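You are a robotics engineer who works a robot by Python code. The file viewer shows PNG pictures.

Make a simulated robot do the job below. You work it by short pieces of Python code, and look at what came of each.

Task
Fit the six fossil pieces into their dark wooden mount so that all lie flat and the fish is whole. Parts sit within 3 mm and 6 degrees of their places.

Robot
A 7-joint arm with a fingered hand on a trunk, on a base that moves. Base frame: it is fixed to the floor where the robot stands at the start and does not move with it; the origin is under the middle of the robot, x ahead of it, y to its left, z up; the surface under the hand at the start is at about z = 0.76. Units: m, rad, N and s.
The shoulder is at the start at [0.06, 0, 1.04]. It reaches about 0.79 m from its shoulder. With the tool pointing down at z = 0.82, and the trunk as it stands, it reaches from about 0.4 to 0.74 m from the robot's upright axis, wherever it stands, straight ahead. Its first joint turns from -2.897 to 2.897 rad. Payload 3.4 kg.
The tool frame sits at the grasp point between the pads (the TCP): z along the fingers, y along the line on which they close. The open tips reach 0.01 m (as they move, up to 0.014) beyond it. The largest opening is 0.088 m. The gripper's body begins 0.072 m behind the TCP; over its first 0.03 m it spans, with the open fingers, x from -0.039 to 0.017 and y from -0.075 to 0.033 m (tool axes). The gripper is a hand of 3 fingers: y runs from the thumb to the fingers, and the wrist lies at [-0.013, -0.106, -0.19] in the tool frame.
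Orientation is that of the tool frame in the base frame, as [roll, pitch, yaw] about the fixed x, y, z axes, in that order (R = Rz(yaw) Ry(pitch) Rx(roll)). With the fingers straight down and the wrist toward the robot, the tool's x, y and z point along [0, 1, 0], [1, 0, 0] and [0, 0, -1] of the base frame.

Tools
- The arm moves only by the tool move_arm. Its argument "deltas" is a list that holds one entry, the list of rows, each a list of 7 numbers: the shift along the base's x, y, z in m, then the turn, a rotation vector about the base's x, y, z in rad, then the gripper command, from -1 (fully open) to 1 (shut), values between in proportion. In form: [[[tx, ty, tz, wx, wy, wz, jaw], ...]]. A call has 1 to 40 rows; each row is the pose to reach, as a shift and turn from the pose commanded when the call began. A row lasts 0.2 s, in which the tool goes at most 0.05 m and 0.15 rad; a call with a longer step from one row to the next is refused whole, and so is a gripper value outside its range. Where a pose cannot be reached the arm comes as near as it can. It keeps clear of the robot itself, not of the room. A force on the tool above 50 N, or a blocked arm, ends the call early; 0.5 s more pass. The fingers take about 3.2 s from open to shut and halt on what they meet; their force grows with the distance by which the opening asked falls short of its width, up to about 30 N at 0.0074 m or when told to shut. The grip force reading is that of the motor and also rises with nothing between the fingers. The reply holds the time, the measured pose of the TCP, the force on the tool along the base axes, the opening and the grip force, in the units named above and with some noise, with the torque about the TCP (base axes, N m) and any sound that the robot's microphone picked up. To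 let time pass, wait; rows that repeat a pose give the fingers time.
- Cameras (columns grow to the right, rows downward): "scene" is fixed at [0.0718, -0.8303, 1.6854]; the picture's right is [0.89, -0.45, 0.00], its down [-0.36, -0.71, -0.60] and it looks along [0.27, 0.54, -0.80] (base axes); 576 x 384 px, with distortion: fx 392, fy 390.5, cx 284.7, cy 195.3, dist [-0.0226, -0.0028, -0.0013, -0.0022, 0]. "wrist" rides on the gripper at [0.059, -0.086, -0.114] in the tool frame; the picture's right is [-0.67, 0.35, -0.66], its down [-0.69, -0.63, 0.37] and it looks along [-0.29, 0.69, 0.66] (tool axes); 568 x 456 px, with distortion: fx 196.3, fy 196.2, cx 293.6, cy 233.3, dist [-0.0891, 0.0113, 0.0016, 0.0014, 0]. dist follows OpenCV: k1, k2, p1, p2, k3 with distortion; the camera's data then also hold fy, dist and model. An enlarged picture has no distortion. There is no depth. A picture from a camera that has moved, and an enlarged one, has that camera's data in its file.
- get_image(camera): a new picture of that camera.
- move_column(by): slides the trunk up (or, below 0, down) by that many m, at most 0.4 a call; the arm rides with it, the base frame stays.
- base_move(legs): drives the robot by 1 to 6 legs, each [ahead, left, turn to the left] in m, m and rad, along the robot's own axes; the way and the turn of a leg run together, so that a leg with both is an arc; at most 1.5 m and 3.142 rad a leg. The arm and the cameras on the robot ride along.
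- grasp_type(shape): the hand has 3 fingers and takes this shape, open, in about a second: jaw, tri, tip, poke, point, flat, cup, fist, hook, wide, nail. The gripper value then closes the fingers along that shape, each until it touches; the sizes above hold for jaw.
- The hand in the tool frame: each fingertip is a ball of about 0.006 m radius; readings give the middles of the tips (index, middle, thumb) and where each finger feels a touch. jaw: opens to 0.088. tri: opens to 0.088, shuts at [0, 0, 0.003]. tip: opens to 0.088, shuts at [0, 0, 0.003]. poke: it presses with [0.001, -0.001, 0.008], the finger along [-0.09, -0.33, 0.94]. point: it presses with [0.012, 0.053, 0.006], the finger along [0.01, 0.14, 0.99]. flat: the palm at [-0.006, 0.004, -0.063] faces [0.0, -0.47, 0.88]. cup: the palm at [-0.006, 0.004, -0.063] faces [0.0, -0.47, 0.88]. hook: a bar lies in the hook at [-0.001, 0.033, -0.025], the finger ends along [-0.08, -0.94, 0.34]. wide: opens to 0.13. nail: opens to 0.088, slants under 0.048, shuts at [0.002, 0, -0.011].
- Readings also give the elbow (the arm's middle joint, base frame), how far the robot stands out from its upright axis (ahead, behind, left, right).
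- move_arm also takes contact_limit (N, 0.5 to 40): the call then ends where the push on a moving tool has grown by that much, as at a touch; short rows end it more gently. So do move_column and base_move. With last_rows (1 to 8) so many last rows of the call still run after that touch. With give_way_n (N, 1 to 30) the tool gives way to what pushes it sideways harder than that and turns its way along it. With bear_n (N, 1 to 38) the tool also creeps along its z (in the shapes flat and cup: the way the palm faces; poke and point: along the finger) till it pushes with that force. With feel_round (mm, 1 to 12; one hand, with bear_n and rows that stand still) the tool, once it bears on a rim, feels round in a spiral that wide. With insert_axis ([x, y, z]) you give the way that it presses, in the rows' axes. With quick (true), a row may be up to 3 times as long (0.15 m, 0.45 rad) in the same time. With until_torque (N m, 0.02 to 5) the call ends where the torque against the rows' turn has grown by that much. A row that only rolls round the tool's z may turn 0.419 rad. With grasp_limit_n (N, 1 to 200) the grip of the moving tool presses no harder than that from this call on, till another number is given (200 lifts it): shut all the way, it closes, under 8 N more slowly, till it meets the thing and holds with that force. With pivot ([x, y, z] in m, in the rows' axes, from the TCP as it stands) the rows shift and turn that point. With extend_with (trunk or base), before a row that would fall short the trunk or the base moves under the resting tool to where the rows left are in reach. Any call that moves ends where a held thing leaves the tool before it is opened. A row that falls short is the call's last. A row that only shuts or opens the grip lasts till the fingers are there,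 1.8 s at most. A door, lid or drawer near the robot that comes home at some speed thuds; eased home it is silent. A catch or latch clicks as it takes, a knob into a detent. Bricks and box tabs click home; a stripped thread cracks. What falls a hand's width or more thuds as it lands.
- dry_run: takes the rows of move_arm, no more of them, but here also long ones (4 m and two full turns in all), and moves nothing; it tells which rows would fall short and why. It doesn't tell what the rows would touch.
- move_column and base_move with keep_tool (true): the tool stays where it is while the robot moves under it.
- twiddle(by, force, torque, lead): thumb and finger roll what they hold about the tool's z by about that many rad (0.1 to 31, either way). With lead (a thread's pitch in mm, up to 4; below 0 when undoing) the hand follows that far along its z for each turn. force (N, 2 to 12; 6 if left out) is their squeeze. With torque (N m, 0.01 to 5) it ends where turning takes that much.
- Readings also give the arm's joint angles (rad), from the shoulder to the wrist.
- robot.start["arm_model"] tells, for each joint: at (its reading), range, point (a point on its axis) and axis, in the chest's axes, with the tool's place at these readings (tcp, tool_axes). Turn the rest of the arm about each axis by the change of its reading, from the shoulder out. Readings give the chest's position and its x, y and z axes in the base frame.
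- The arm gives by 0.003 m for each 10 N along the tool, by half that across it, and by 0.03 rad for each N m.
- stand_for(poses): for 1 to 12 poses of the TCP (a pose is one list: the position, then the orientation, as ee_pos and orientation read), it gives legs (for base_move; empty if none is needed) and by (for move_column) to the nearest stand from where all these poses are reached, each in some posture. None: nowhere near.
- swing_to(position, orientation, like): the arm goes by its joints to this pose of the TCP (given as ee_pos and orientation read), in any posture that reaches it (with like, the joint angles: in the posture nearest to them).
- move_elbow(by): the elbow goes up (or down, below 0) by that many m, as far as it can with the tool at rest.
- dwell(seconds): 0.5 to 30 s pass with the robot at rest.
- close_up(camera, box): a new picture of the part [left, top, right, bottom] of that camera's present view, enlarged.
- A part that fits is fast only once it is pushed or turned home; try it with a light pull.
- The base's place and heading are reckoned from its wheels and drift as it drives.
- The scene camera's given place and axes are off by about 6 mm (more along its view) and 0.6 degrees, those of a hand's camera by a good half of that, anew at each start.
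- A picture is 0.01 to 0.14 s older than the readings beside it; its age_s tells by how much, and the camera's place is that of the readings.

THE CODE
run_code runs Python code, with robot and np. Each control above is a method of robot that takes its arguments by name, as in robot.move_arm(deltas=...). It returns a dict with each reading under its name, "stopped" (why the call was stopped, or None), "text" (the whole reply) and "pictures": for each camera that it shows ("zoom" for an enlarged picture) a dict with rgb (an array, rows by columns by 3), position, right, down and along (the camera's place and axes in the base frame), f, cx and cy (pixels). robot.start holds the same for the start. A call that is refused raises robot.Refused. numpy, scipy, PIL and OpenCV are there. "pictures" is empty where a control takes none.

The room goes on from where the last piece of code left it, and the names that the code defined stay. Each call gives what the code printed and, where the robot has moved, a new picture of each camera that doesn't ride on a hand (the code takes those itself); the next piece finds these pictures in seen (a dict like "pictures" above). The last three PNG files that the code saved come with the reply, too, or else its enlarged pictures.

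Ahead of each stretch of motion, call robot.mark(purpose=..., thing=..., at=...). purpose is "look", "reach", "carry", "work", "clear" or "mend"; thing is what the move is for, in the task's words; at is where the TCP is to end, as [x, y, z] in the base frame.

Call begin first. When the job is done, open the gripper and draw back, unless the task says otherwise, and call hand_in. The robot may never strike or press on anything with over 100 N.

Request:
begin()

```text
The code runs in /workdir/runs/start0.
time_s: 0.0
ee_pos: [0.0482, -0.4506, 0.9992]
orientation: [3.141, -0.001, 1.571]
ft_force: [-0.4, -0.4, 0.2]
moment: [0.02, 0.0, -0.03]
gripper_width: 0.0876
grasp_force: 0.0
shape: jaw
fingertips: [[0.0046, 0.0486, 0.0017], [-0.0088, 0.05, 0.0029], [-0.0009, -0.0494, 0.0011]]
joint angles: [2.108, 0.602, 0.436, 1.279, 0.398, 1.428, -1.81]
elbow: [-0.0163, -0.1542, 1.2376]
trunk travel left (down, up): [-0.513, 0.077]
robot x, y, heading: [-0.004, -0.0004, 0.004]
stands out: [0.245, 0.245, 0.237, 0.505]
chest position: [-0.0007, 0.0003, 1.0406]
chest axes: [[1.0, 0.0, 0.0012], [0.0, 1.0, 0.0003], [-0.0012, -0.0003, 1.0]]
at 0 s; pictures: scene
```

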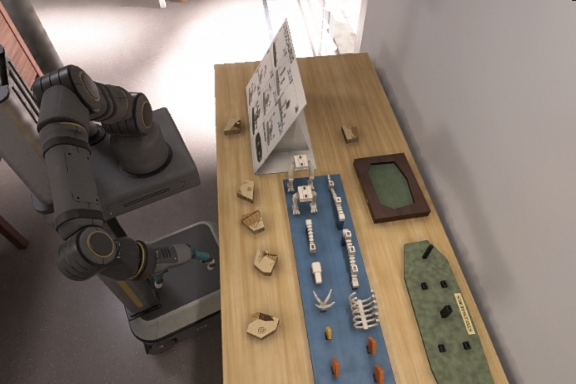

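```python
import json, cv2
from PIL import Image
print(robot.start.keys())
print(robot.start['text'])
print(robot.start['arm_model'])
for k,v in robot.start['pictures'].items():
    print(k,{a:b for a,b in v.items() if a!='rgb'})
r=robot.get_image(camera='wrist')
print(r['text'])
Image.fromarray(r['pictures']['wrist']['rgb']).save('w0.png')
r=robot.close_up(camera='scene',box=[190,80,490,380])
z=r['pictures']['zoom'];print(r['text'],z['rgb'].shape,{a:b for a,b in z.items() if a!='rgb'})
Image.fromarray(z['rgb']).save('z0.png')
```

```text
dict_keys(['stopped', 'text', 'time_s', 'ee_pos', 'orientation', 'ft_force', 'moment', 'gripper_width', 'grasp_force', 'shape', 'fingertips', 'joint angles', 'elbow', 'trunk travel left (down, up)', 'robot x, y, heading', 'stands out', 'chest position', 'chest axes', 'pictures', 'arm_model'])
time_s: 0.0
ee_pos: [0.0482, -0.4506, 0.9992]
orientation: [3.141, -0.001, 1.571]
ft_force: [-0.4, -0.4, 0.2]
moment: [0.02, 0.0, -0.03]
gripper_width: 0.0876
grasp_force: 0.0
shape: jaw
fingertips: [[0.0046, 0.0486, 0.0017], [-0.0088, 0.05, 0.0029], [-0.0009, -0.0494, 0.0011]]
joint angles: [2.108, 0.602, 0.436, 1.279, 0.398, 1.428, -1.81]
elbow: [-0.0163, -0.1542, 1.2376]
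trunk travel left (down, up): [-0.513, 0.077]
robot x, y, heading: [-0.004, -0.0004, 0.004]
stands out: [0.245, 0.245, 0.237, 0.505]
chest position: [-0.0007, 0.0003, 1.0406]
chest axes: [[1.0, 0.0, 0.0012], [0.0, 1.0, 0.0003], [-0.0012, -0.0003, 1.0]]
{'at': [2.10853, 0.60161, 0.43686, 1.2795, 0.39846, 1.42803, -1.80921], 'range': [[-2.86234, 2.86234], [-1.46608, 2.05949], [-2.56563, 2.56563], [0.03491, 2.56563], [-2.86234, 2.86234], [-2.00713, 2.00713], [-3.00197, 3.00197]], 'point': [[0.061, 0.0003, -0.1532], [0.0612, 0.0003, 0.0003], [0.0386, -0.0376, 0.0647], [-0.0147, -0.1556, 0.1975], [-0.0341, -0.2587, 0.2044], [-0.0557, -0.4618, 0.1507], [-0.0136, -0.4619, 0.0948]], 'axis': [[-0.0012, -0.0003, -1.0], [0.8588, -0.5123, -0.0008], [-0.289, -0.4858, 0.8249], [0.9571, -0.1645, 0.2384], [-0.102, -0.9618, -0.254], [0.7769, -0.2365, 0.5835], [0.6004, -0.0004, -0.7997]], 'slides': [False, False, False, False, False, False, False], 'tcp': [0.0499, -0.4492, -0.0393], 'tool_axes': [[0.0005, 1.0, -0.0001], [1.0, -0.0005, -0.0017], [-0.0017, -0.0001, -1.0]]}
scene {'position': array([ 0.0718, -0.8303,  1.6854]), 'right': array([ 0.8949, -0.4462,  0.    ]), 'down': array([-0.3556, -0.7133, -0.6039]), 'along': array([ 0.2695,  0.5405, -0.797 ]), 'f': 392.0, 'cx': 284.7, 'cy': 195.3, 'fy': 390.5, 'dist': array([-0.0226, -0.0028, -0.0013, -0.0022,  0.    ]), 'model': 'radial', 'age_s': 0.077}
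wrist {'position': array([-0.0388, -0.3924,  1.113 ]), 'right': array([ 0.3471, -0.6708,  0.6554]), 'down': array([-0.6296, -0.6847, -0.3674]), 'along': array([ 0.6951, -0.2851, -0.66  ]), 'f': 196.3, 'cx': 293.6, 'cy': 233.3, 'fy': 196.2, 'dist': array([-0.0891,  0.0113,  0.0016,  0.0014,  0.    ]), 'model': 'radial', 'age_s': 0.044}
taken
1.26 times; it has an f, cx and cy of its own (384, 576, 3) {'position': array([ 0.0718, -0.8303,  1.6854]), 'right': array([ 0.8949, -0.4462,  0.    ]), 'down': array([-0.3556, -0.7133, -0.6039]), 'along': array([ 0.2695,  0.5405, -0.797 ]), 'f': 492.9, 'cx': 216.2, 'cy': 146.7, 'age_s': 0.077}
at 0 s; pictures: w0.png, z0.png
```

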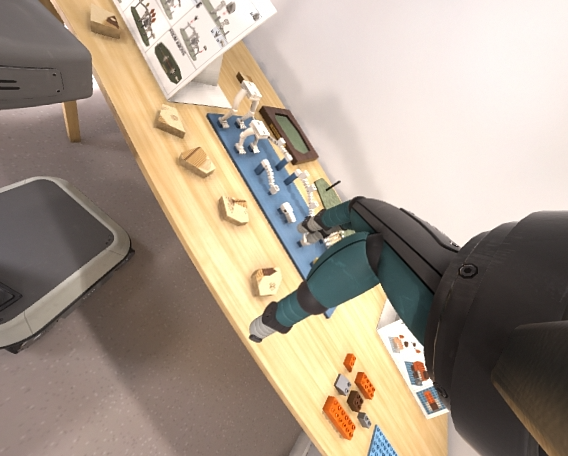

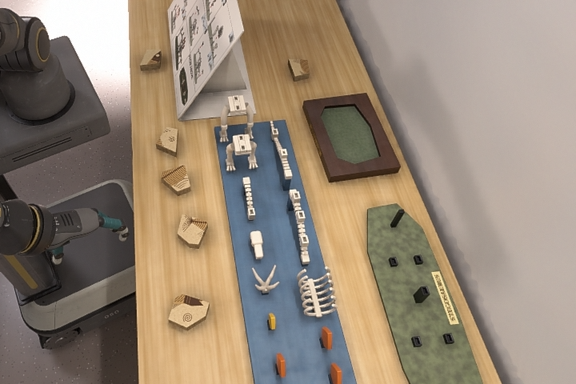

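```python
def ray(cam,u,v):
    pt=np.array([[[u,v]]],float)
    K=np.array([[cam['f'],0,cam['cx']],[0,cam.get('fy',cam['f']),cam['cy']],[0,0,1]])
    d=cam.get('dist',None)
    n=cv2.undistortPointsIter(pt,K,np.zeros(5) if d is None else np.array(d),None,None,(3,100,1e-9))[0,0]
    return cam['along']+n[0]*cam['right']+n[1]*cam['down']
def bp(cam,u,v,z):
    r=ray(cam,u,v); t=(z-cam['position'][2])/r[2]
    return cam['position']+t*r
def proj(cam,P):
    P=np.atleast_2d(np.array(P,float))-cam['position']
    Q=np.stack([P@cam['right'],P@cam['down'],P@cam['along']],1)
    K=np.array([[cam['f'],0,cam['cx']],[0,cam.get('fy',cam['f']),cam['cy']],[0,0,1]])
    d=cam.get('dist',None)
    return cv2.projectPoints(Q,np.zeros(3),np.zeros(3),K,np.zeros(5) if d is None else np.array(d))[0][:,0]
S0=robot.start['pictures']['scene']
W0=robot.start['pictures']['wrist']
cent={'A':(233,127),'B':(247,191),'C':(253,222),'D':(266,263),'E':(263,325),'F':(349,133),'M':(391,187)}
for k,(u,v) in cent.items(): print(k,bp(S0,u,v,0.77))
for p in [(215,65),(368,53),(222,383),(505,383),(256,172),(315,169),(249,90)]: print(p,bp(S0,*p,0.76))
Z={}
for k,(u,v) in cent.items():
    h=32 if k!='M' else 38
    r=robot.close_up(camera='scene',box=[u-1.5*h,v-h,u+1.5*h,v+h]); Z[k]=r['pictures']['zoom']; print(r['text'])
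im=np.vstack([np.hstack([Z['A']['rgb'],Z['B']['rgb']]),np.hstack([Z['C']['rgb'],Z['D']['rgb']]),np.hstack([Z['E']['rgb'],Z['F']['rgb']])])
Image.fromarray(im).save('z1.png')
Image.fromarray(Z['M']['rgb']).resize((1152,768),Image.LANCZOS).save('z2.png')
```

```text
A [0.35478277 0.12828606 0.77      ]
B [ 0.28882942 -0.14552463  0.77      ]
C [ 0.26052224 -0.25397068  0.77      ]
D [ 0.23939242 -0.38574666  0.77      ]
E [ 0.16485112 -0.53011446  0.77      ]
F [ 0.69039672 -0.07102446  0.77      ]
M [ 0.67945888 -0.32342514  0.77      ]
(215, 65) [0.42808635 0.503675   0.76      ]
(368, 53) [1.02078433 0.3035613  0.76      ]
(222, 383) [ 0.03250252 -0.60375241  0.76      ]
(505, 383) [ 0.5868676  -0.88519526  0.76      ]
(256, 172) [ 0.34568498 -0.0815845   0.76      ]
(315, 169) [ 0.5155536 -0.1524049  0.76     ]
(249, 90) [0.48630115 0.29854379 0.76      ]
5.97 times; it has an f, cx and cy of its own
5.97 times; it has an f, cx and cy of its own
5.97 times; it has an f, cx and cy of its own
5.95 times; it has an f, cx and cy of its own
5.91 times; it has an f, cx and cy of its own
5.95 times; it has an f, cx and cy of its own
5.00 times; it has an f, cx and cy of its own
at 0 s; pictures: z1.png, z2.png
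```

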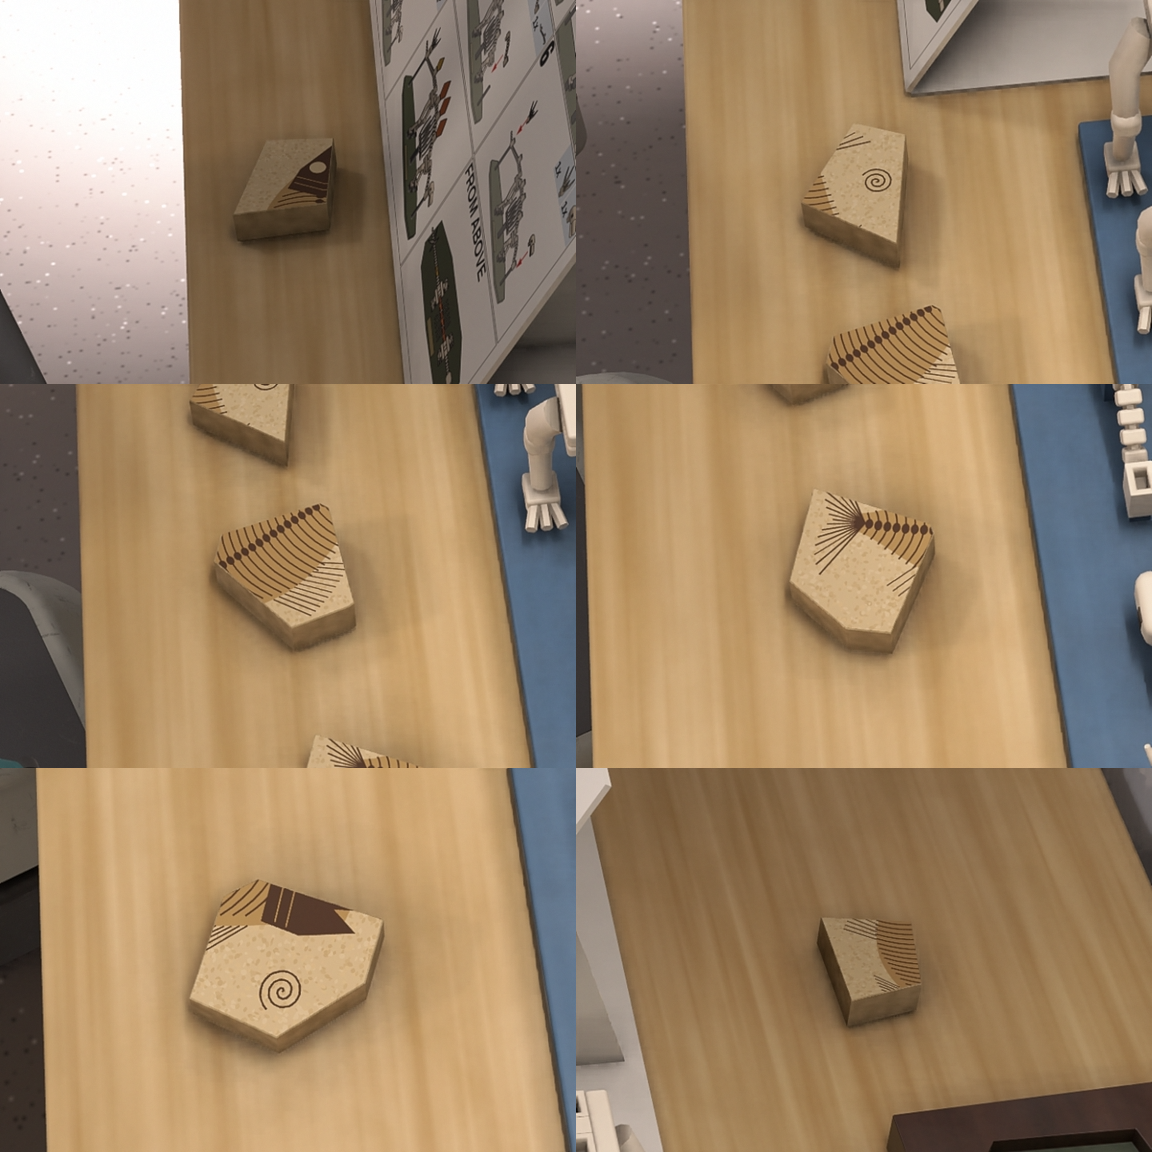

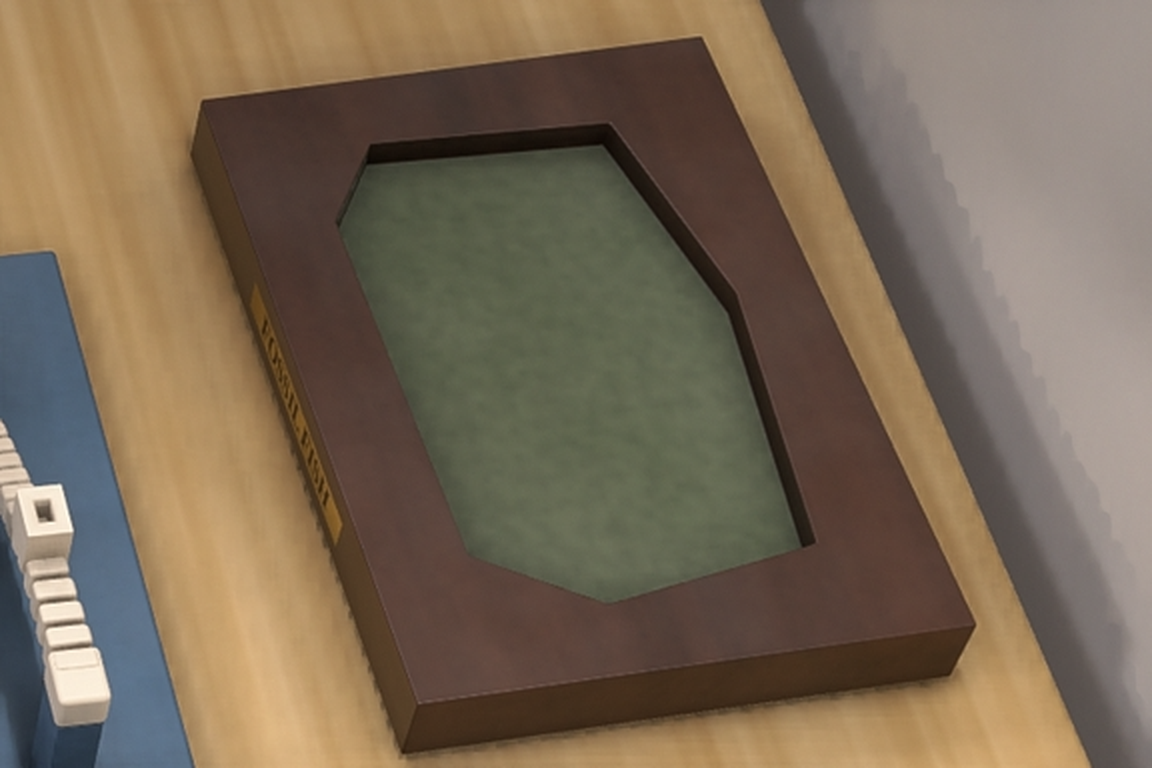

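```python
centw={'A':(105,22),'B':(170,120),'C':(197,162),'D':(234,209),'E':(267,282),'M':(290,135)}
ZW={}
for k,(u,v) in centw.items():
    h=38
    r=robot.close_up(camera='wrist',box=[u-h*568/456,max(v-h,0),u+h*568/456,max(v-h,0)+2*h]); ZW[k]=r['pictures']['zoom']; print(r['text'],ZW[k]['rgb'].shape)
im=np.vstack([np.hstack([ZW['A']['rgb'],ZW['B']['rgb']]),np.hstack([ZW['C']['rgb'],ZW['D']['rgb']]),np.hstack([ZW['E']['rgb'],ZW['M']['rgb']])])
Image.fromarray(im).save('z1.png')
print({a:b for a,b in ZW['E'].items() if a!='rgb'})
```

```text
4.14 times; it has an f, cx and cy of its own (453, 568, 3)
4.68 times; it has an f, cx and cy of its own (453, 568, 3)
5.27 times; it has an f, cx and cy of its own (453, 568, 3)
5.73 times; it has an f, cx and cy of its own (453, 568, 3)
5.77 times; it has an f, cx and cy of its own (453, 568, 3)
5.43 times; it has an f, cx and cy of its own (453, 568, 3)
{'position': array([-0.0388, -0.3924,  1.113 ]), 'right': array([ 0.3471, -0.6708,  0.6554]), 'down': array([-0.6296, -0.6847, -0.3674]), 'along': array([ 0.6951, -0.2851, -0.66  ]), 'f': 1132.6, 'cx': 443.4, 'cy': -62.2, 'age_s': 0.044}
at 0 s; pictures: z1.png
```

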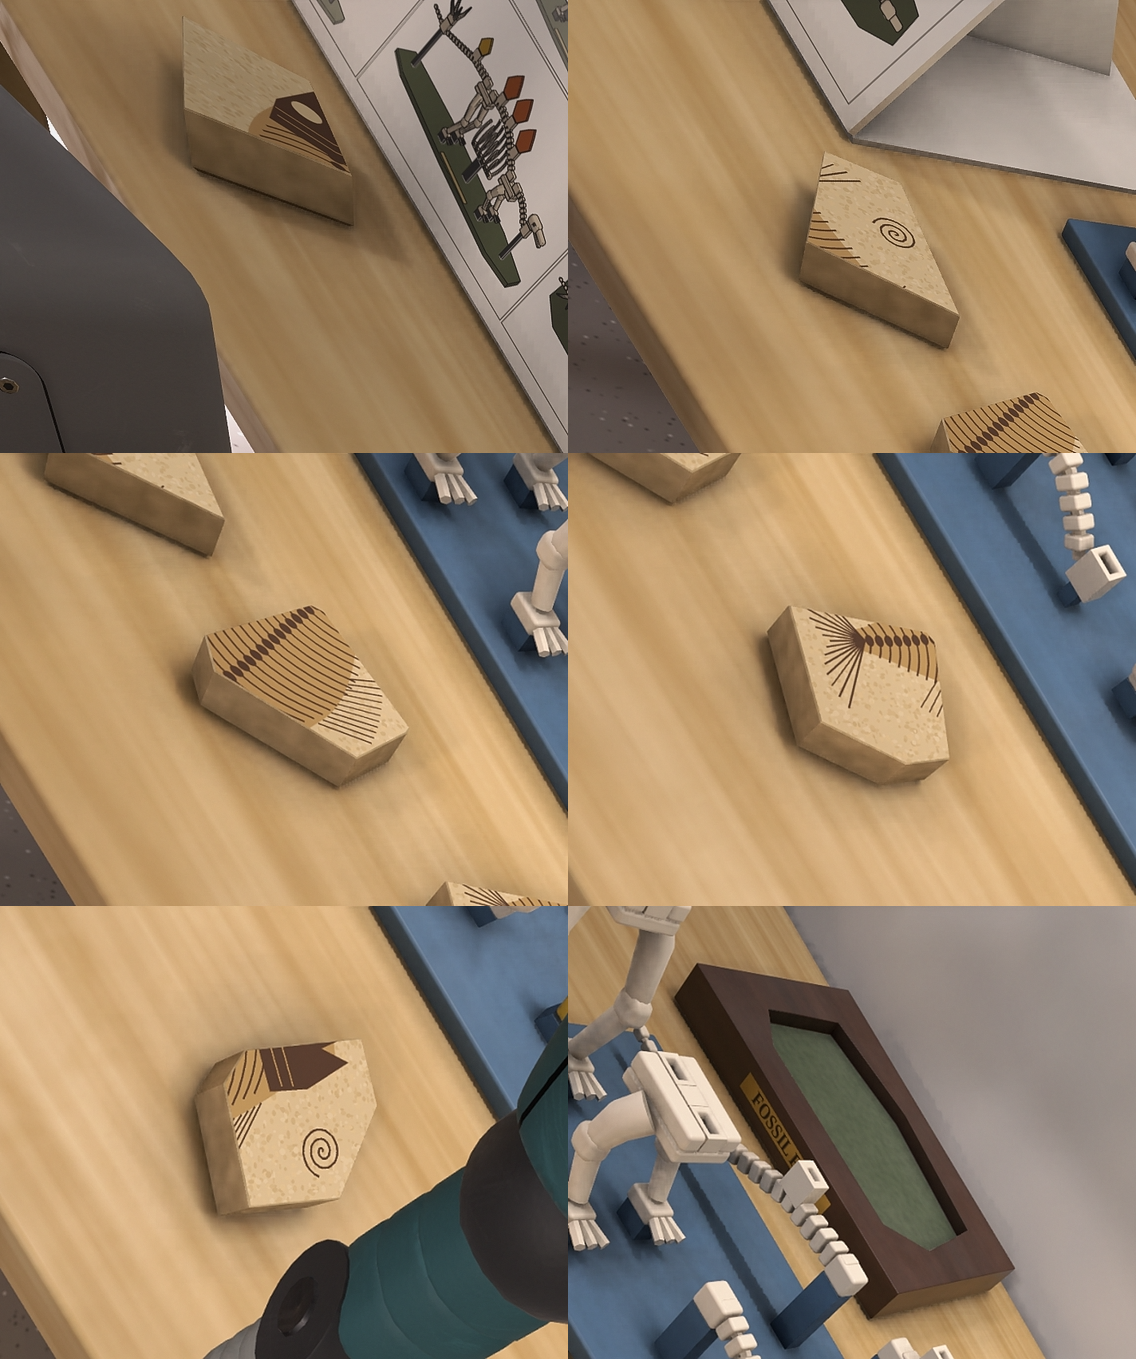

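```python
def tri(obs):
    A=np.zeros((3,3));b=np.zeros(3)
    for cam,(u,v) in obs:
        r=ray(cam,u,v);r/=np.linalg.norm(r);M=np.eye(3)-np.outer(r,r);A+=M;b+=M@cam['position']
    P=np.linalg.solve(A,b)
    e=[]
    for cam,(u,v) in obs:
        r=ray(cam,u,v);r/=np.linalg.norm(r);e.append(np.linalg.norm(np.cross(P-cam['position'],r)))
    return P.round(4),np.round(e,4)
print('A',tri([(Z['A'],(234,213)),(ZW['A'],(184,107))]),tri([(Z['A'],(238,241)),(ZW['A'],(193,167))]))
print('B',tri([(Z['B'],(899-576,244)),(ZW['B'],(958-568,316))]),tri([(Z['B'],(898-576,267)),(ZW['B'],(947-568,349))]))
print('C',tri([(Z['C'],(293,626-384)),(ZW['C'],(358,760-453))]),tri([(Z['C'],(296,651-384)),(ZW['C'],(341,787-453))]))
print('D',tri([(Z['D'],(789-576,581-384)),(ZW['D'],(821-568,722-453))]),tri([(Z['D'],(894-576,633-384)),(ZW['D'],(949-568,758-453))]))
print('E',tri([(Z['E'],(383,918-768)),(ZW['E'],(361,1040-906))]),tri([(Z['E'],(190,996-768)),(ZW['E'],(246,1204-906))]))
print('M',tri([(Z['M'],(202/2,101/2)),(ZW['M'],(697-568,964-906))]),tri([(Z['M'],(975/2,625/2)),(ZW['M'],(1015-568,1269-906))]),tri([(Z['M'],(416/2,702/2)),(ZW['M'],(897-568,1296-906))]),tri([(Z['M'],(403/2,753/2)),(ZW['M'],(880-568,1319-906))]))
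def rect(cam,c,z,half=0.05,res=0.0002,halfy=None):
    # picture: right = +x, up = +y
    hy=halfy or half
    xs=np.arange(-half,half,res);ys=np.arange(hy,-hy,-res)
    X,Y=np.meshgrid(xs+c[0],ys+c[1])
    uv=proj(cam,np.stack([X.ravel(),Y.ravel(),np.full(X.size,z)],1)).reshape(X.shape+(2,)).astype(np.float32)
    return cv2.remap(cam['rgb'],uv[...,0],uv[...,1],cv2.INTER_CUBIC)
C0={k:bp(S0,*cent[k],0.775) for k in cent}
t={k:rect(Z[k],C0[k],0.78) for k in 'ABCDEF'}
Image.fromarray(np.vstack([np.hstack([t[k] for k in 'ABC']),np.hstack([t[k] for k in 'DEF'])])).save('r1.png')
Image.fromarray(rect(Z['M'],C0['M'],0.785,half=0.12)).save('r2.png')
```

```text
A (array([0.3177, 0.0978, 0.7882]), array([0.0069, 0.0069])) (array([0.3165, 0.0958, 0.7693]), array([0.0068, 0.0068]))
B (array([ 0.2856, -0.2018,  0.7886]), array([0.0049, 0.0049])) (array([ 0.2832, -0.2034,  0.7725]), array([0.0054, 0.0054]))
C (array([ 0.2451, -0.2984,  0.7912]), array([0.0049, 0.0049])) (array([ 0.2449, -0.299 ,  0.7724]), array([0.004, 0.004]))
D (array([ 0.204 , -0.3872,  0.7913]), array([0.0032, 0.0032])) (array([ 0.2338, -0.4275,  0.7882]), array([0.0034, 0.0034]))
E (array([ 0.2004, -0.5403,  0.7884]), array([0.0033, 0.0033])) (array([ 0.122 , -0.5329,  0.787 ]), array([0.0019, 0.0019]))
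M (array([ 0.6224, -0.2054,  0.7962]), array([0.0073, 0.0073])) (array([ 0.706 , -0.4644,  0.7958]), array([0.0072, 0.0072])) (array([ 0.5545, -0.4163,  0.7948]), array([0.0071, 0.0071])) (array([ 0.5514, -0.4198,  0.7775]), array([0.0065, 0.0065]))
at 0 s; pictures: r1.png, r2.png
```

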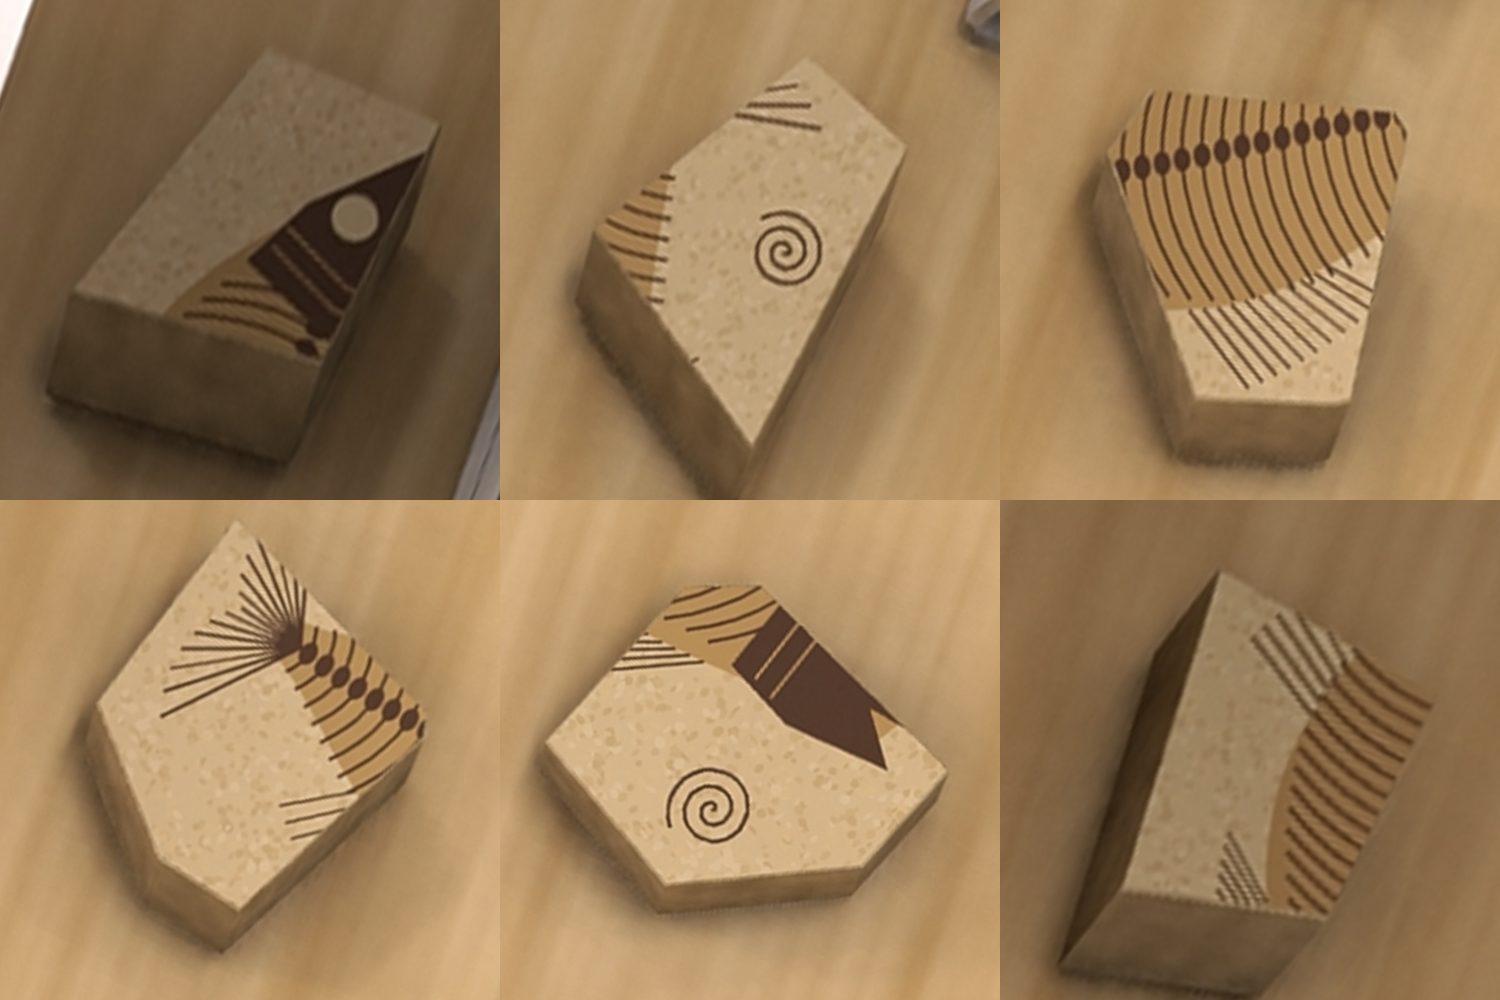

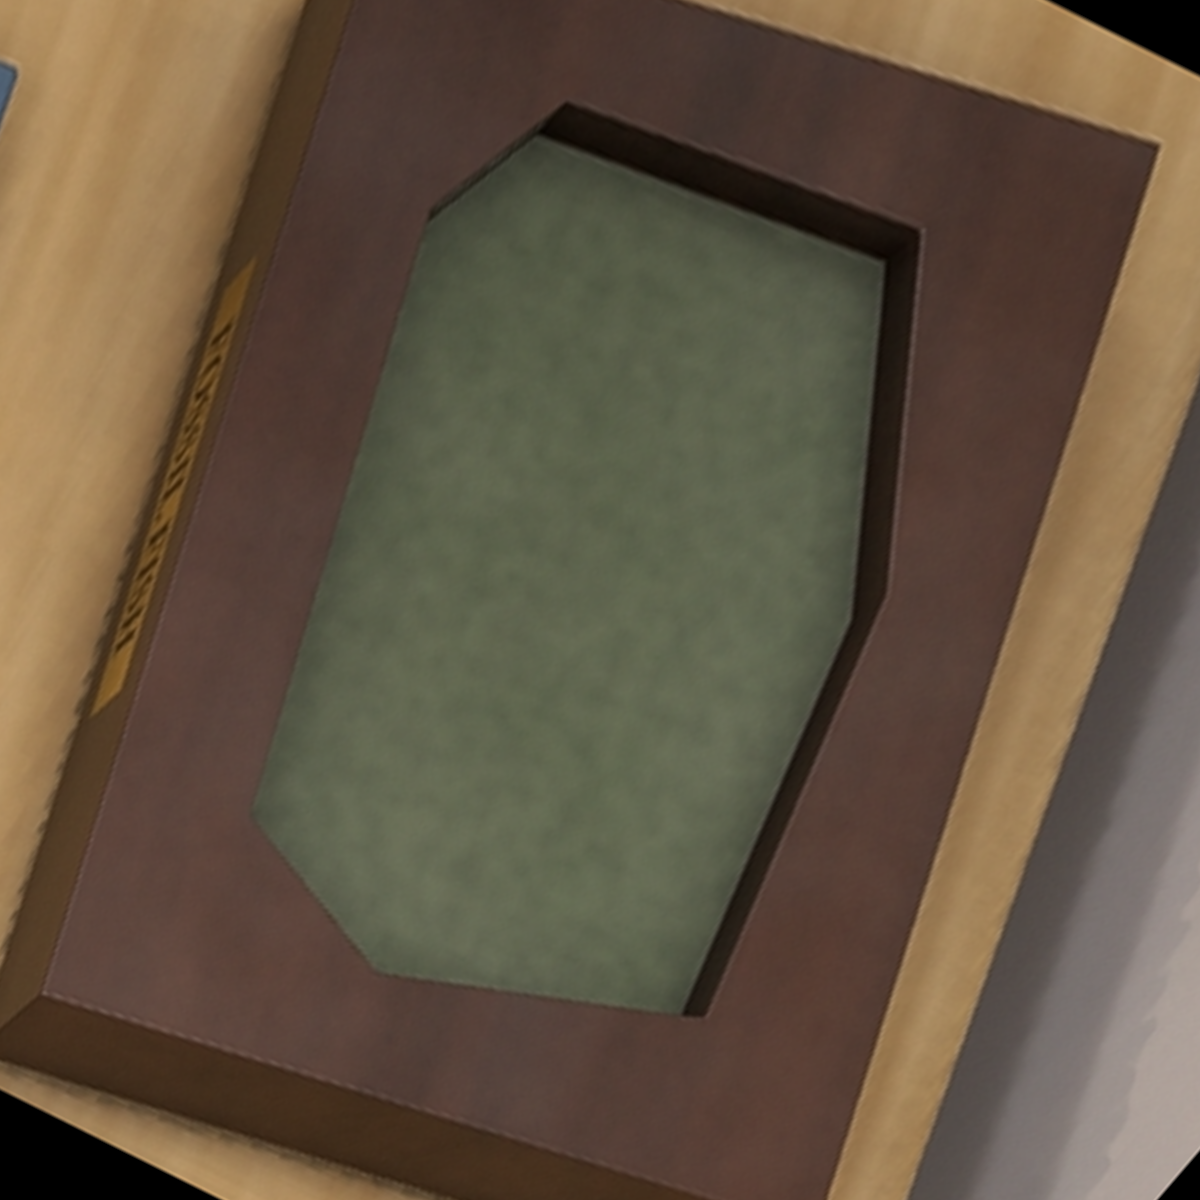

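```python
for i in range(4):
    r=robot.get_image(camera='wrist'); p=r['pictures']['wrist']
    print([k for k in r], p['position'],p['along'])
r=robot.close_up(camera='scene',box=[20,60,320,360]); Image.fromarray(r['pictures']['zoom']['rgb']).resize((1152,768),Image.LANCZOS).save('z1.png'); ZR=r['pictures']['zoom']
r=robot.close_up(camera='scene',box=[200,10,440,240]); Image.fromarray(r['pictures']['zoom']['rgb']).resize((1152,768),Image.LANCZOS).save('z2.png'); ZT=r['pictures']['zoom']
r=robot.close_up(camera='wrist',box=[0,0,330,260]); Image.fromarray(r['pictures']['zoom']['rgb']).resize((1136,906),Image.LANCZOS).save('z3.png'); ZWT=r['pictures']['zoom']
import time
print([m for m in dir(robot) if not m.startswith('_')])
```

```text
['stopped', 'text', 'taken', 'pictures'] [-0.0388 -0.3924  1.113 ] [ 0.6951 -0.2851 -0.66  ]
['stopped', 'text', 'taken', 'pictures'] [-0.0388 -0.3924  1.113 ] [ 0.6951 -0.2851 -0.66  ]
['stopped', 'text', 'taken', 'pictures'] [-0.0388 -0.3924  1.113 ] [ 0.6951 -0.2851 -0.66  ]
['stopped', 'text', 'taken', 'pictures'] [-0.0388 -0.3924  1.113 ] [ 0.6951 -0.2851 -0.66  ]
['Refused', 'start']
at 0 s; pictures: z1.png, z2.png, z3.png
```

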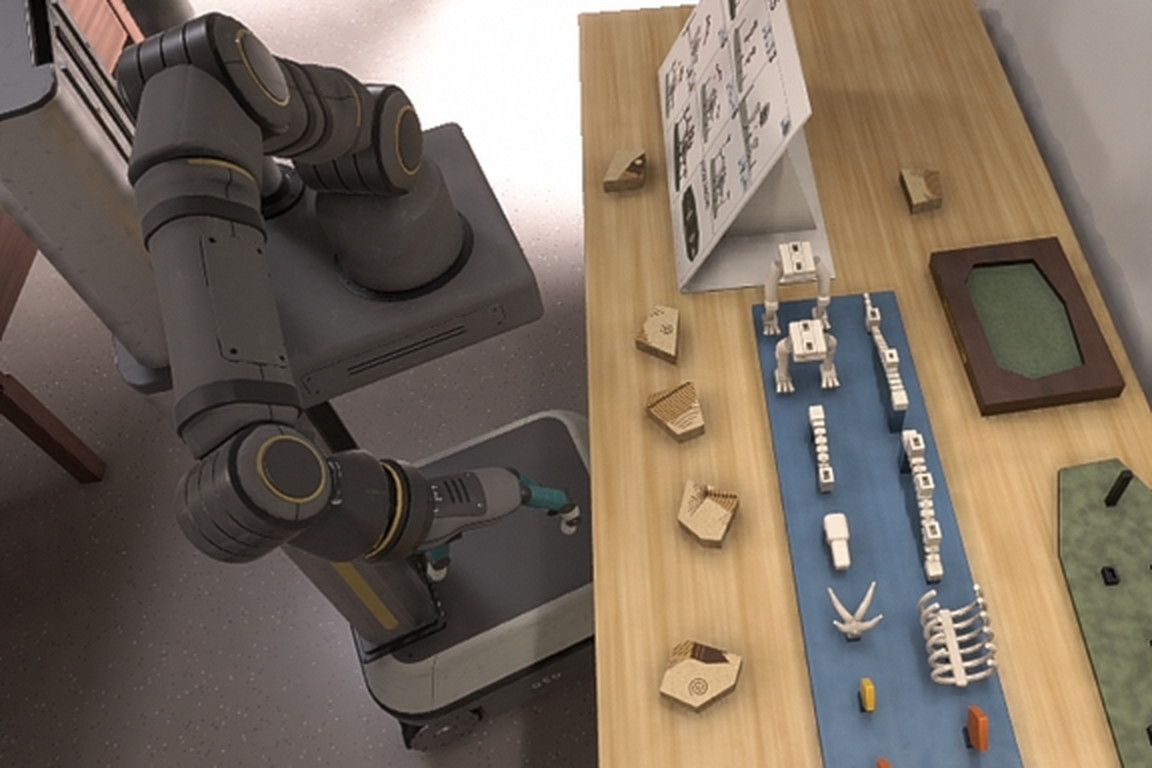

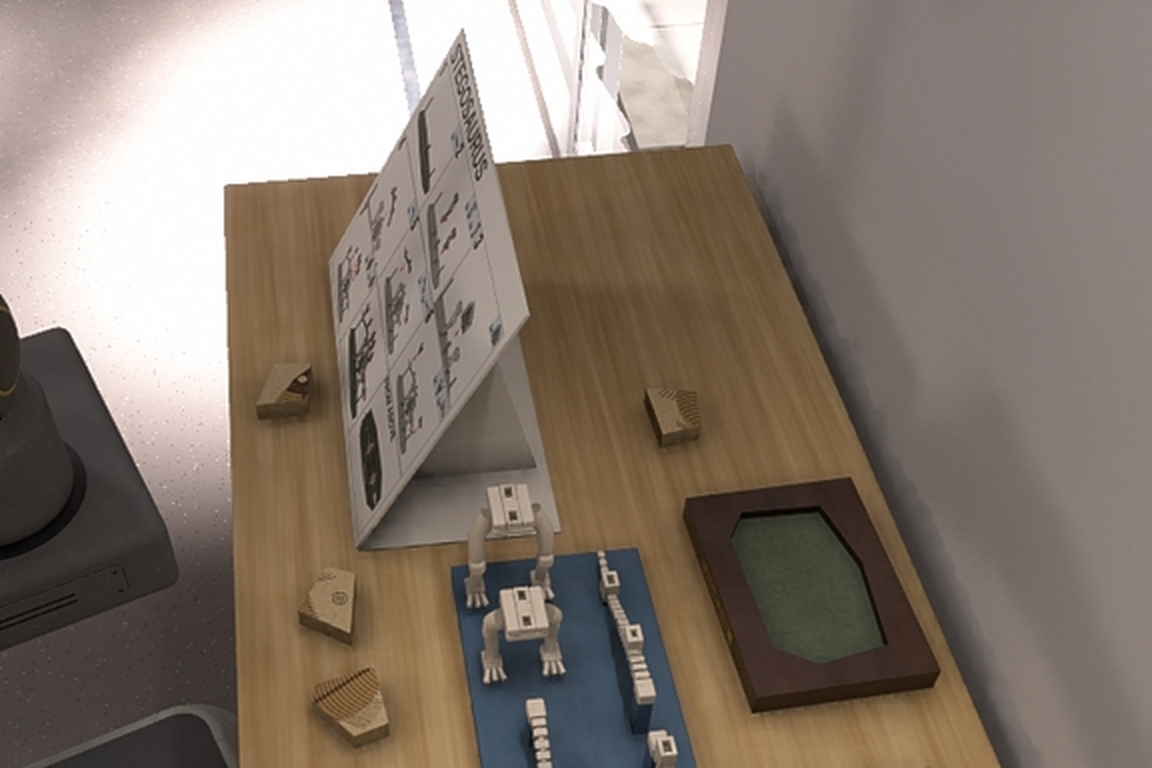

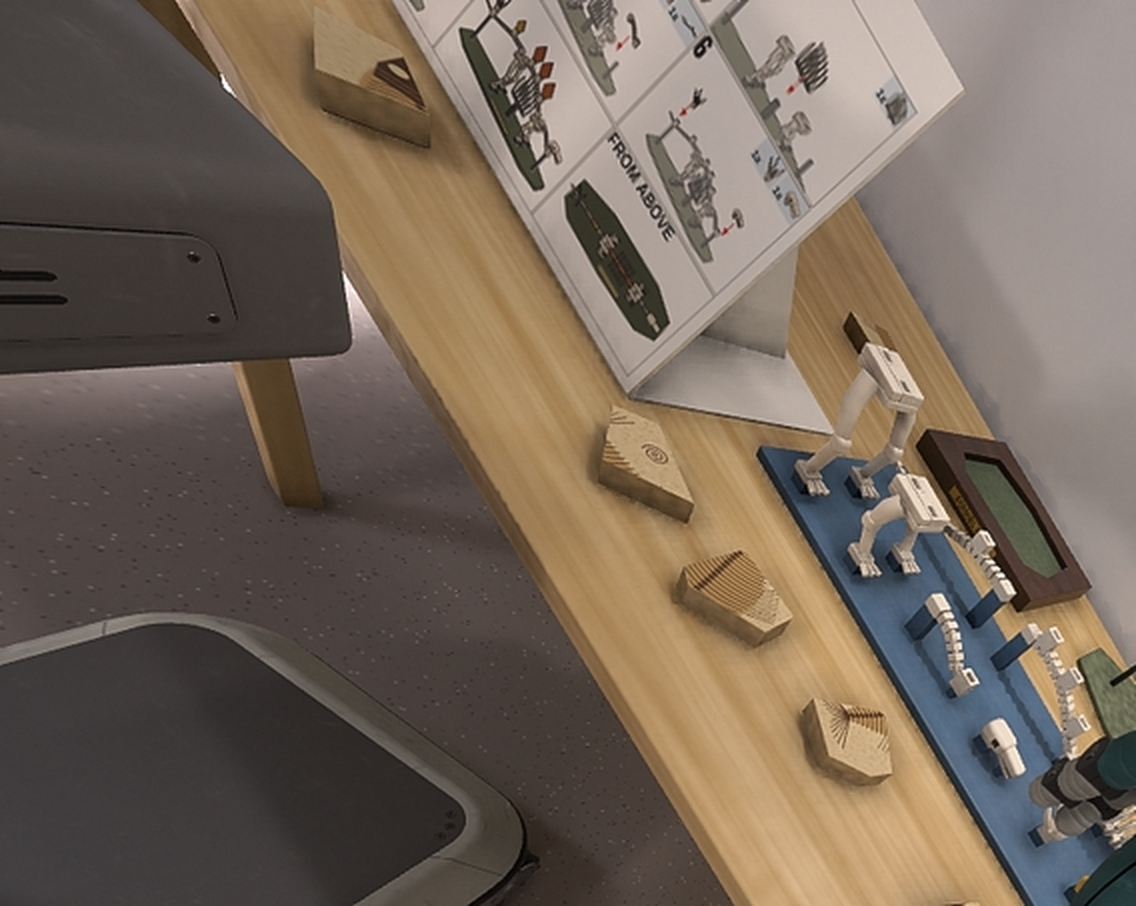

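```python
from scipy.spatial.transform import Rotation as Rot
from scipy.optimize import least_squares
from scipy import ndimage as ndi
np.set_printoptions(suppress=True,precision=4,linewidth=160)
pxp={'A':[(268,48),(440,123),(320,362),(74,290)],
'B':[(307,57),(407,147),(252,446),(92,232)],
'C':[(150,90),(395,112),(408,132),(352,402),(195,398),(108,155)],
'D':[(236,19),(420,210),(424,238),(238,410),(160,358),(97,206)],
'E':[(180,86),(262,86),(447,270),(362,364),(166,385),(45,242)],
'F':[(221,70),(433,205),(325,420),(122,390)]}
P0={k:np.array([[C0[k][0]-0.05+u*0.0002,C0[k][1]+0.05-v*0.0002] for u,v in pxp[k]])[::-1] for k in pxp}  # CCW
P0['P']=np.array([[C0['M'][0]-0.12+u*0.0002,C0['M'][1]+0.12-v*0.0002] for u,v in [(567,101),(922,229),(889,594),(707,1018),(378,972),(251,817),(428,212)]])[::-1]
P0['M']=np.array([bp(Z['M'],u/2-.25,v/2-.25,0.785)[:2] for u,v in [(202,101),(416,702),(975,625),(702,37)]])
def avgzoom(camera,box,n=4):
    acc=None
    for i in range(n):
        z=robot.close_up(camera=camera,box=[float(b) for b in box])['pictures']['zoom']
        acc=z['rgb'].astype(np.float32) if acc is None else acc+z['rgb']
    z=dict(z); z['rgbf']=acc/n; z['rgb']=np.clip(acc/n+0.5,0,255).astype(np.uint8); z['kind']=camera
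    return z
a=robot.close_up(camera='scene',box=[199,159,295,223])['pictures']['zoom']
print(np.std(a['rgb'].astype(float)-Z['B']['rgb']),a['cx'],Z['B']['cx'])
def fitline(img,a,b,rng=5,trim=0.12,sig=0.8,mask=None):
    """strongest colour step near segment a-b. returns two points on it, score"""
    a=np.array(a,float);b=np.array(b,float);L=np.linalg.norm(b-a);t=(b-a)/L;n=np.array([-t[1],t[0]])
    N=int(max(6,min(L,200)));s=np.linspace(trim,1-trim,N)
    H,W=img.shape[:2]
    pts=a+s[:,None]*(b-a)
    ok=(pts[:,0]>rng+3)&(pts[:,0]<W-rng-4)&(pts[:,1]>rng+3)&(pts[:,1]<H-rng-4)
    if mask is not None:
        ii=np.clip(pts.round().astype(int),0,[W-1,H-1]); ok&=mask[ii[:,1],ii[:,0]]
    if ok.sum()<6: return None
    s=s[ok];pts=pts[ok]
    st=0.25;o=np.arange(-rng-3,rng+3.01,st)
    G=(pts[:,None,:]+o[None,:,None]*n).astype(np.float32)
    I=cv2.remap(img,G[...,0],G[...,1],cv2.INTER_CUBIC)
    I=np.log(np.maximum(I,0)+12)
    F=np.stack([I.mean(2),2.0*(I[...,0]-I[...,2]),2.0*(I[...,1]-0.5*(I[...,0]+I[...,2]))],2)
    F=ndi.gaussian_filter1d(F,1.5,axis=0,mode='nearest')
    g=np.linalg.norm(ndi.gaussian_filter1d(F,sig/st,axis=1,order=1),axis=2)/st
    g=np.sqrt(g)
    w=(s-s[0])/(s[-1]-s[0]);idx=np.arange(len(s))
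    def sc(o0,o1):
        x=((o0[...,None]*(1-w)+o1[...,None]*w)-o[0])/st;i=np.clip(np.floor(x).astype(int),0,len(o)-2);f=x-i
        return (g[idx,i]*(1-f)+g[idx,i+1]*f).mean(-1)
    c=np.arange(-rng,rng+.01,0.5);A,B=np.meshgrid(c,c,indexing='ij');Sx=sc(A,B);i=np.unravel_index(Sx.argmax(),Sx.shape)
    med=np.median(Sx)
    c2=np.arange(-.5,.51,0.05);A2,B2=np.meshgrid(A[i]+c2,B[i]+c2,indexing='ij');S2=sc(A2,B2);j=np.unravel_index(S2.argmax(),S2.shape)
    return pts[0]+A2[j]*n,pts[-1]+B2[j]*n,S2[j]**2,(S2[j]/med)**2
def isect(l1,l2):
    a,b=l1;c,d=l2;t=np.linalg.solve(np.array([b-a,c-d]).T,c-a);return a+t[0]*(b-a)
for k,(u,v) in cent.items():
    h=32 if k!='M' else 38
    Z[k]=avgzoom('scene',[u-1.5*h,v-h,u+1.5*h,v+h])
for k,(u,v) in centw.items():
    h=30 if k in 'ABM' else 36
    ZW[k]=avgzoom('wrist',[u-h*568/456,max(v-h,0),u+h*568/456,max(v-h,0)+2*h])
P1={};tiles=[]
for k in 'ABCDEFP':
    cam=Z[k if k!='P' else 'M'];z=0.78 if k!='P' else 0.785
    V=P0[k];uv=proj(cam,np.c_[V,np.full(len(V),z)]);Ls=[]
    for i in range(len(V)):
        f=fitline(cam['rgbf'],uv[i],uv[(i+1)%len(V)],rng=2)
        Ls.append((bp(cam,*f[0],z)[:2],bp(cam,*f[1],z)[:2]))
    P1[k]=np.array([isect(Ls[i-1],Ls[i]) for i in range(len(V))])
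    print(k,np.linalg.norm(np.roll(P1[k],-1,0)-P1[k],axis=1)*1000,np.abs(P1[k]-V).max()*1000)
    if k!='P':
        im=rect(cam,C0[k],z).copy()
        q=np.c_[(P1[k][:,0]-C0[k][0]+0.05),(C0[k][1]+0.05-P1[k][:,1])]/0.0002
        cv2.polylines(im,[(q*16).astype(np.int32)],True,(0,255,255),1,cv2.LINE_AA,4)
        for i in range(len(q)):
            m=(q[i]+q[(i+1)%len(q)])/2; cv2.putText(im,str(i),tuple(m.astype(int)),0,0.7,(0,0,255),2)
        tiles.append(im)
Image.fromarray(np.vstack([np.hstack(tiles[:3]),np.hstack(tiles[3:])])).save('r1.png')
print(P1['P'])
```

```text
1.0835499122463068 513.0 513.0
A [51.1153 54.5863 37.5569 62.0595] 0.7616907371816306
B [53.4939 67.3666 27.1422 55.4102] 0.391779877992382
C [51.0118 30.5885 56.1562  4.2777 48.3105 15.8219] 0.991877043149042
D [33.8915 18.9776 50.9739  7.0901 50.8667 46.3038] 1.8466596099404042
E [37.2548 39.6742 25.5969 51.9341 17.042  40.2915] 1.0330261433880716
F [41.2904 45.9778 50.9388 68.0628] 1.9535482967538154
P [126.8168  40.7991  65.4487  92.5468  73.0573  74.7771  34.6536] 0.9813629238278054
[[ 0.6423 -0.2476]
 [ 0.6061 -0.3692]
 [ 0.6319 -0.4007]
 [ 0.6967 -0.4098]
 [ 0.7332 -0.3247]
 [ 0.7402 -0.252 ]
 [ 0.6698 -0.2266]]
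at 0 s; pictures: r1.png
```

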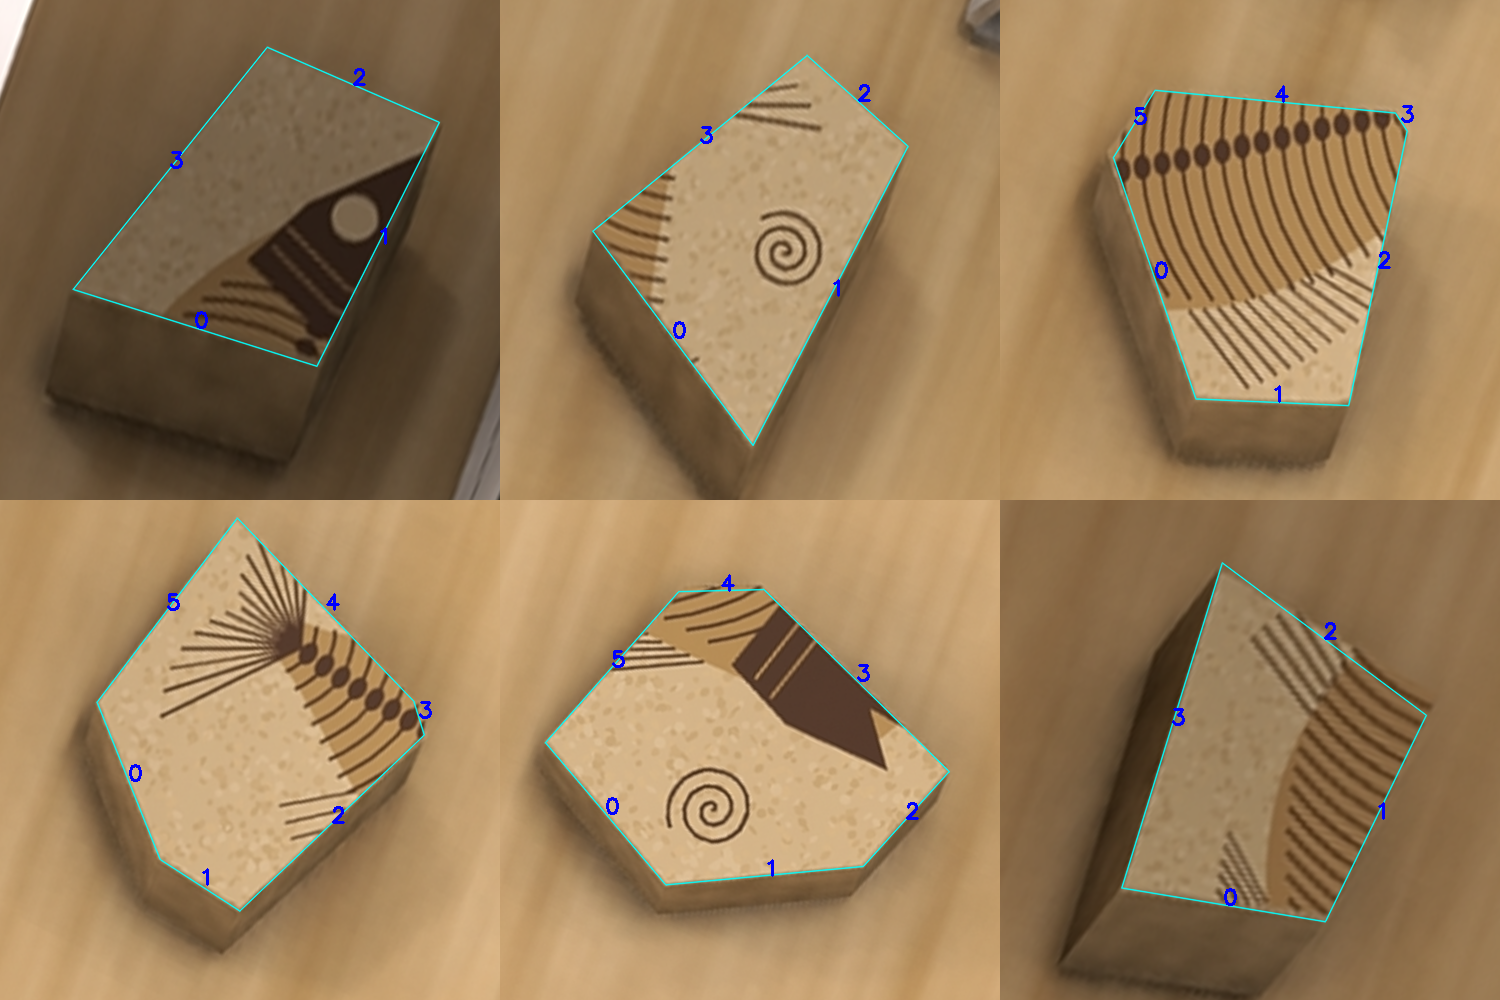

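```python
ADJ=[('A',0,'C',0),('A',1,'E',3),('B',0,'C',2),('B',3,'D',4),('C',3,'D',3),('C',4,'F',1),('C',5,'E',4),('D',2,'F',2),('E',5,'F',0)]
OUT=[('A',2,2),('A',3,3),('B',1,4),('B',2,5),('C',1,3),('D',0,6),('D',1,0),('D',5,5),('E',0,0),('E',1,1),('E',2,2),('F',3,0)]
def R2(a): return np.array([[np.cos(a),-np.sin(a)],[np.sin(a),np.cos(a)]])
def centroid(V):
    x,y=V.T;x1,y1=np.roll(V,-1,0).T;c=x*y1-x1*y;return np.array([((x+x1)*c).sum(),((y+y1)*c).sum()])/(3*c.sum())
def edge(V,i): return V[i%len(V)],V[(i+1)%len(V)]
def eang(V,i): a,b=edge(V,i);return np.arctan2(*(b-a)[::-1])
def onorm(V,i): a,b=edge(V,i);t=(b-a)/np.linalg.norm(b-a);return np.array([t[1],-t[0]])
def wrap(a): return (a+np.pi)%(2*np.pi)-np.pi
K6='ABCDEF'
def layout(PP,ADJ=ADJ,OUT=OUT):
    cs={k:centroid(PP[k]) for k in K6};x0=[]
    for k in K6:
        _,i,j=[o for o in OUT if o[0]==k][-1]
        x0+=[*centroid(PP['P']),wrap(eang(PP['P'],j)-eang(PP[k],i))]
    def place(x): return {k:(PP[k]-cs[k])@R2(x[3*n+2]).T+x[3*n:3*n+2] for n,k in enumerate(K6)}
    def res(x):
        Q=place(x);r=[]
        for a,i,b,j in ADJ:
            w=min(1,np.linalg.norm(np.subtract(*edge(Q[a],i)))/0.03)
            r+=[w*((p-Q[a][i])@onorm(Q[a],i)-x[18]) for p in edge(Q[b],j)]
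        for a,i,j in OUT:
            w=min(1,np.linalg.norm(np.subtract(*edge(Q[a],i)))/0.03)
            r+=[w*(-(p-PP['P'][j])@onorm(PP['P'],j)-x[19]) for p in edge(Q[a],i)]
        return np.array(r)*1000
    s=least_squares(res,x0+[0.001,0.001],x_scale=[.001,.001,.03]*6+[.001,.001])
    return place(s.x),s.x,s.fun
PP={k:P0[k].copy() for k in P0}
for k in 'ABP': PP[k]=0.5*(P0[k]+P1[k])
Q,x,res_=layout(PP)
print('gaps',x[18:]*1000,'rms',res_.std(),res_.round(2))
ROT={k:x[3*n+2] for n,k in enumerate(K6)}
for n,k in enumerate(K6): print(k,centroid(PP[k]),x[3*n:3*n+2],np.degrees(x[3*n+2]).round(1))
im=rect(Z['M'],C0['M'],0.785,half=0.12).copy()
def topx(V,c=C0['M'],half=0.12,res=0.0002): return np.c_[(V[:,0]-c[0]+half),(c[1]+half-V[:,1])]/res
for n,k in enumerate(K6):
    src=proj(Z[k],np.c_[PP[k],np.full(len(PP[k]),0.78)]);dst=topx(Q[k])
    Hm,_=cv2.findHomography(src,dst);w=cv2.warpPerspective(Z[k]['rgb'],Hm,im.shape[1::-1],flags=cv2.INTER_CUBIC)
    m=np.zeros(im.shape[:2],np.uint8);cv2.fillPoly(m,[dst.round().astype(np.int32)],1);im[m>0]=w[m>0]
    cv2.putText(im,k,tuple(dst.mean(0).astype(int)),0,1.2,(0,0,255),3)
    for i in range(len(dst)):
        mm=(dst[i]+dst[(i+1)%len(dst)])/2;mm=mm+0.15*(dst.mean(0)-mm); cv2.putText(im,str(i),tuple(mm.astype(int)+[-6,6]),0,0.7,(255,0,0),2)
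Image.fromarray(im).save('r2.png')
```

```text
gaps [0.7084 1.5773] rms 0.27149406441285173 [-0.52 -0.1   0.11 -0.12  0.18 -0.47  0.09 -0.26 -0.05  0.14 -0.2  -0.06  0.54  0.09  0.53 -0.05  0.23  0.29 -0.25 -0.34 -0.03 -0.05  0.22 -0.45  0.03 -0.25
 -0.21  0.39 -0.49  0.09  0.15 -0.01  0.48  0.19 -0.18 -0.12  0.31  0.45  0.23 -0.05 -0.19  0.14]
A [0.3571 0.1309] [ 0.687 -0.377] -164.5
B [ 0.2889 -0.146 ] [ 0.7174 -0.2806] 21.5
C [ 0.262  -0.2543] [ 0.6954 -0.3267] 69.3
D [ 0.2386 -0.3826] [ 0.6748 -0.2586] -73.6
E [ 0.1625 -0.5307] [ 0.6396 -0.3656] -56.6
F [ 0.6913 -0.078 ] [ 0.6485 -0.3061] 1.0
at 0 s; pictures: r2.png
```

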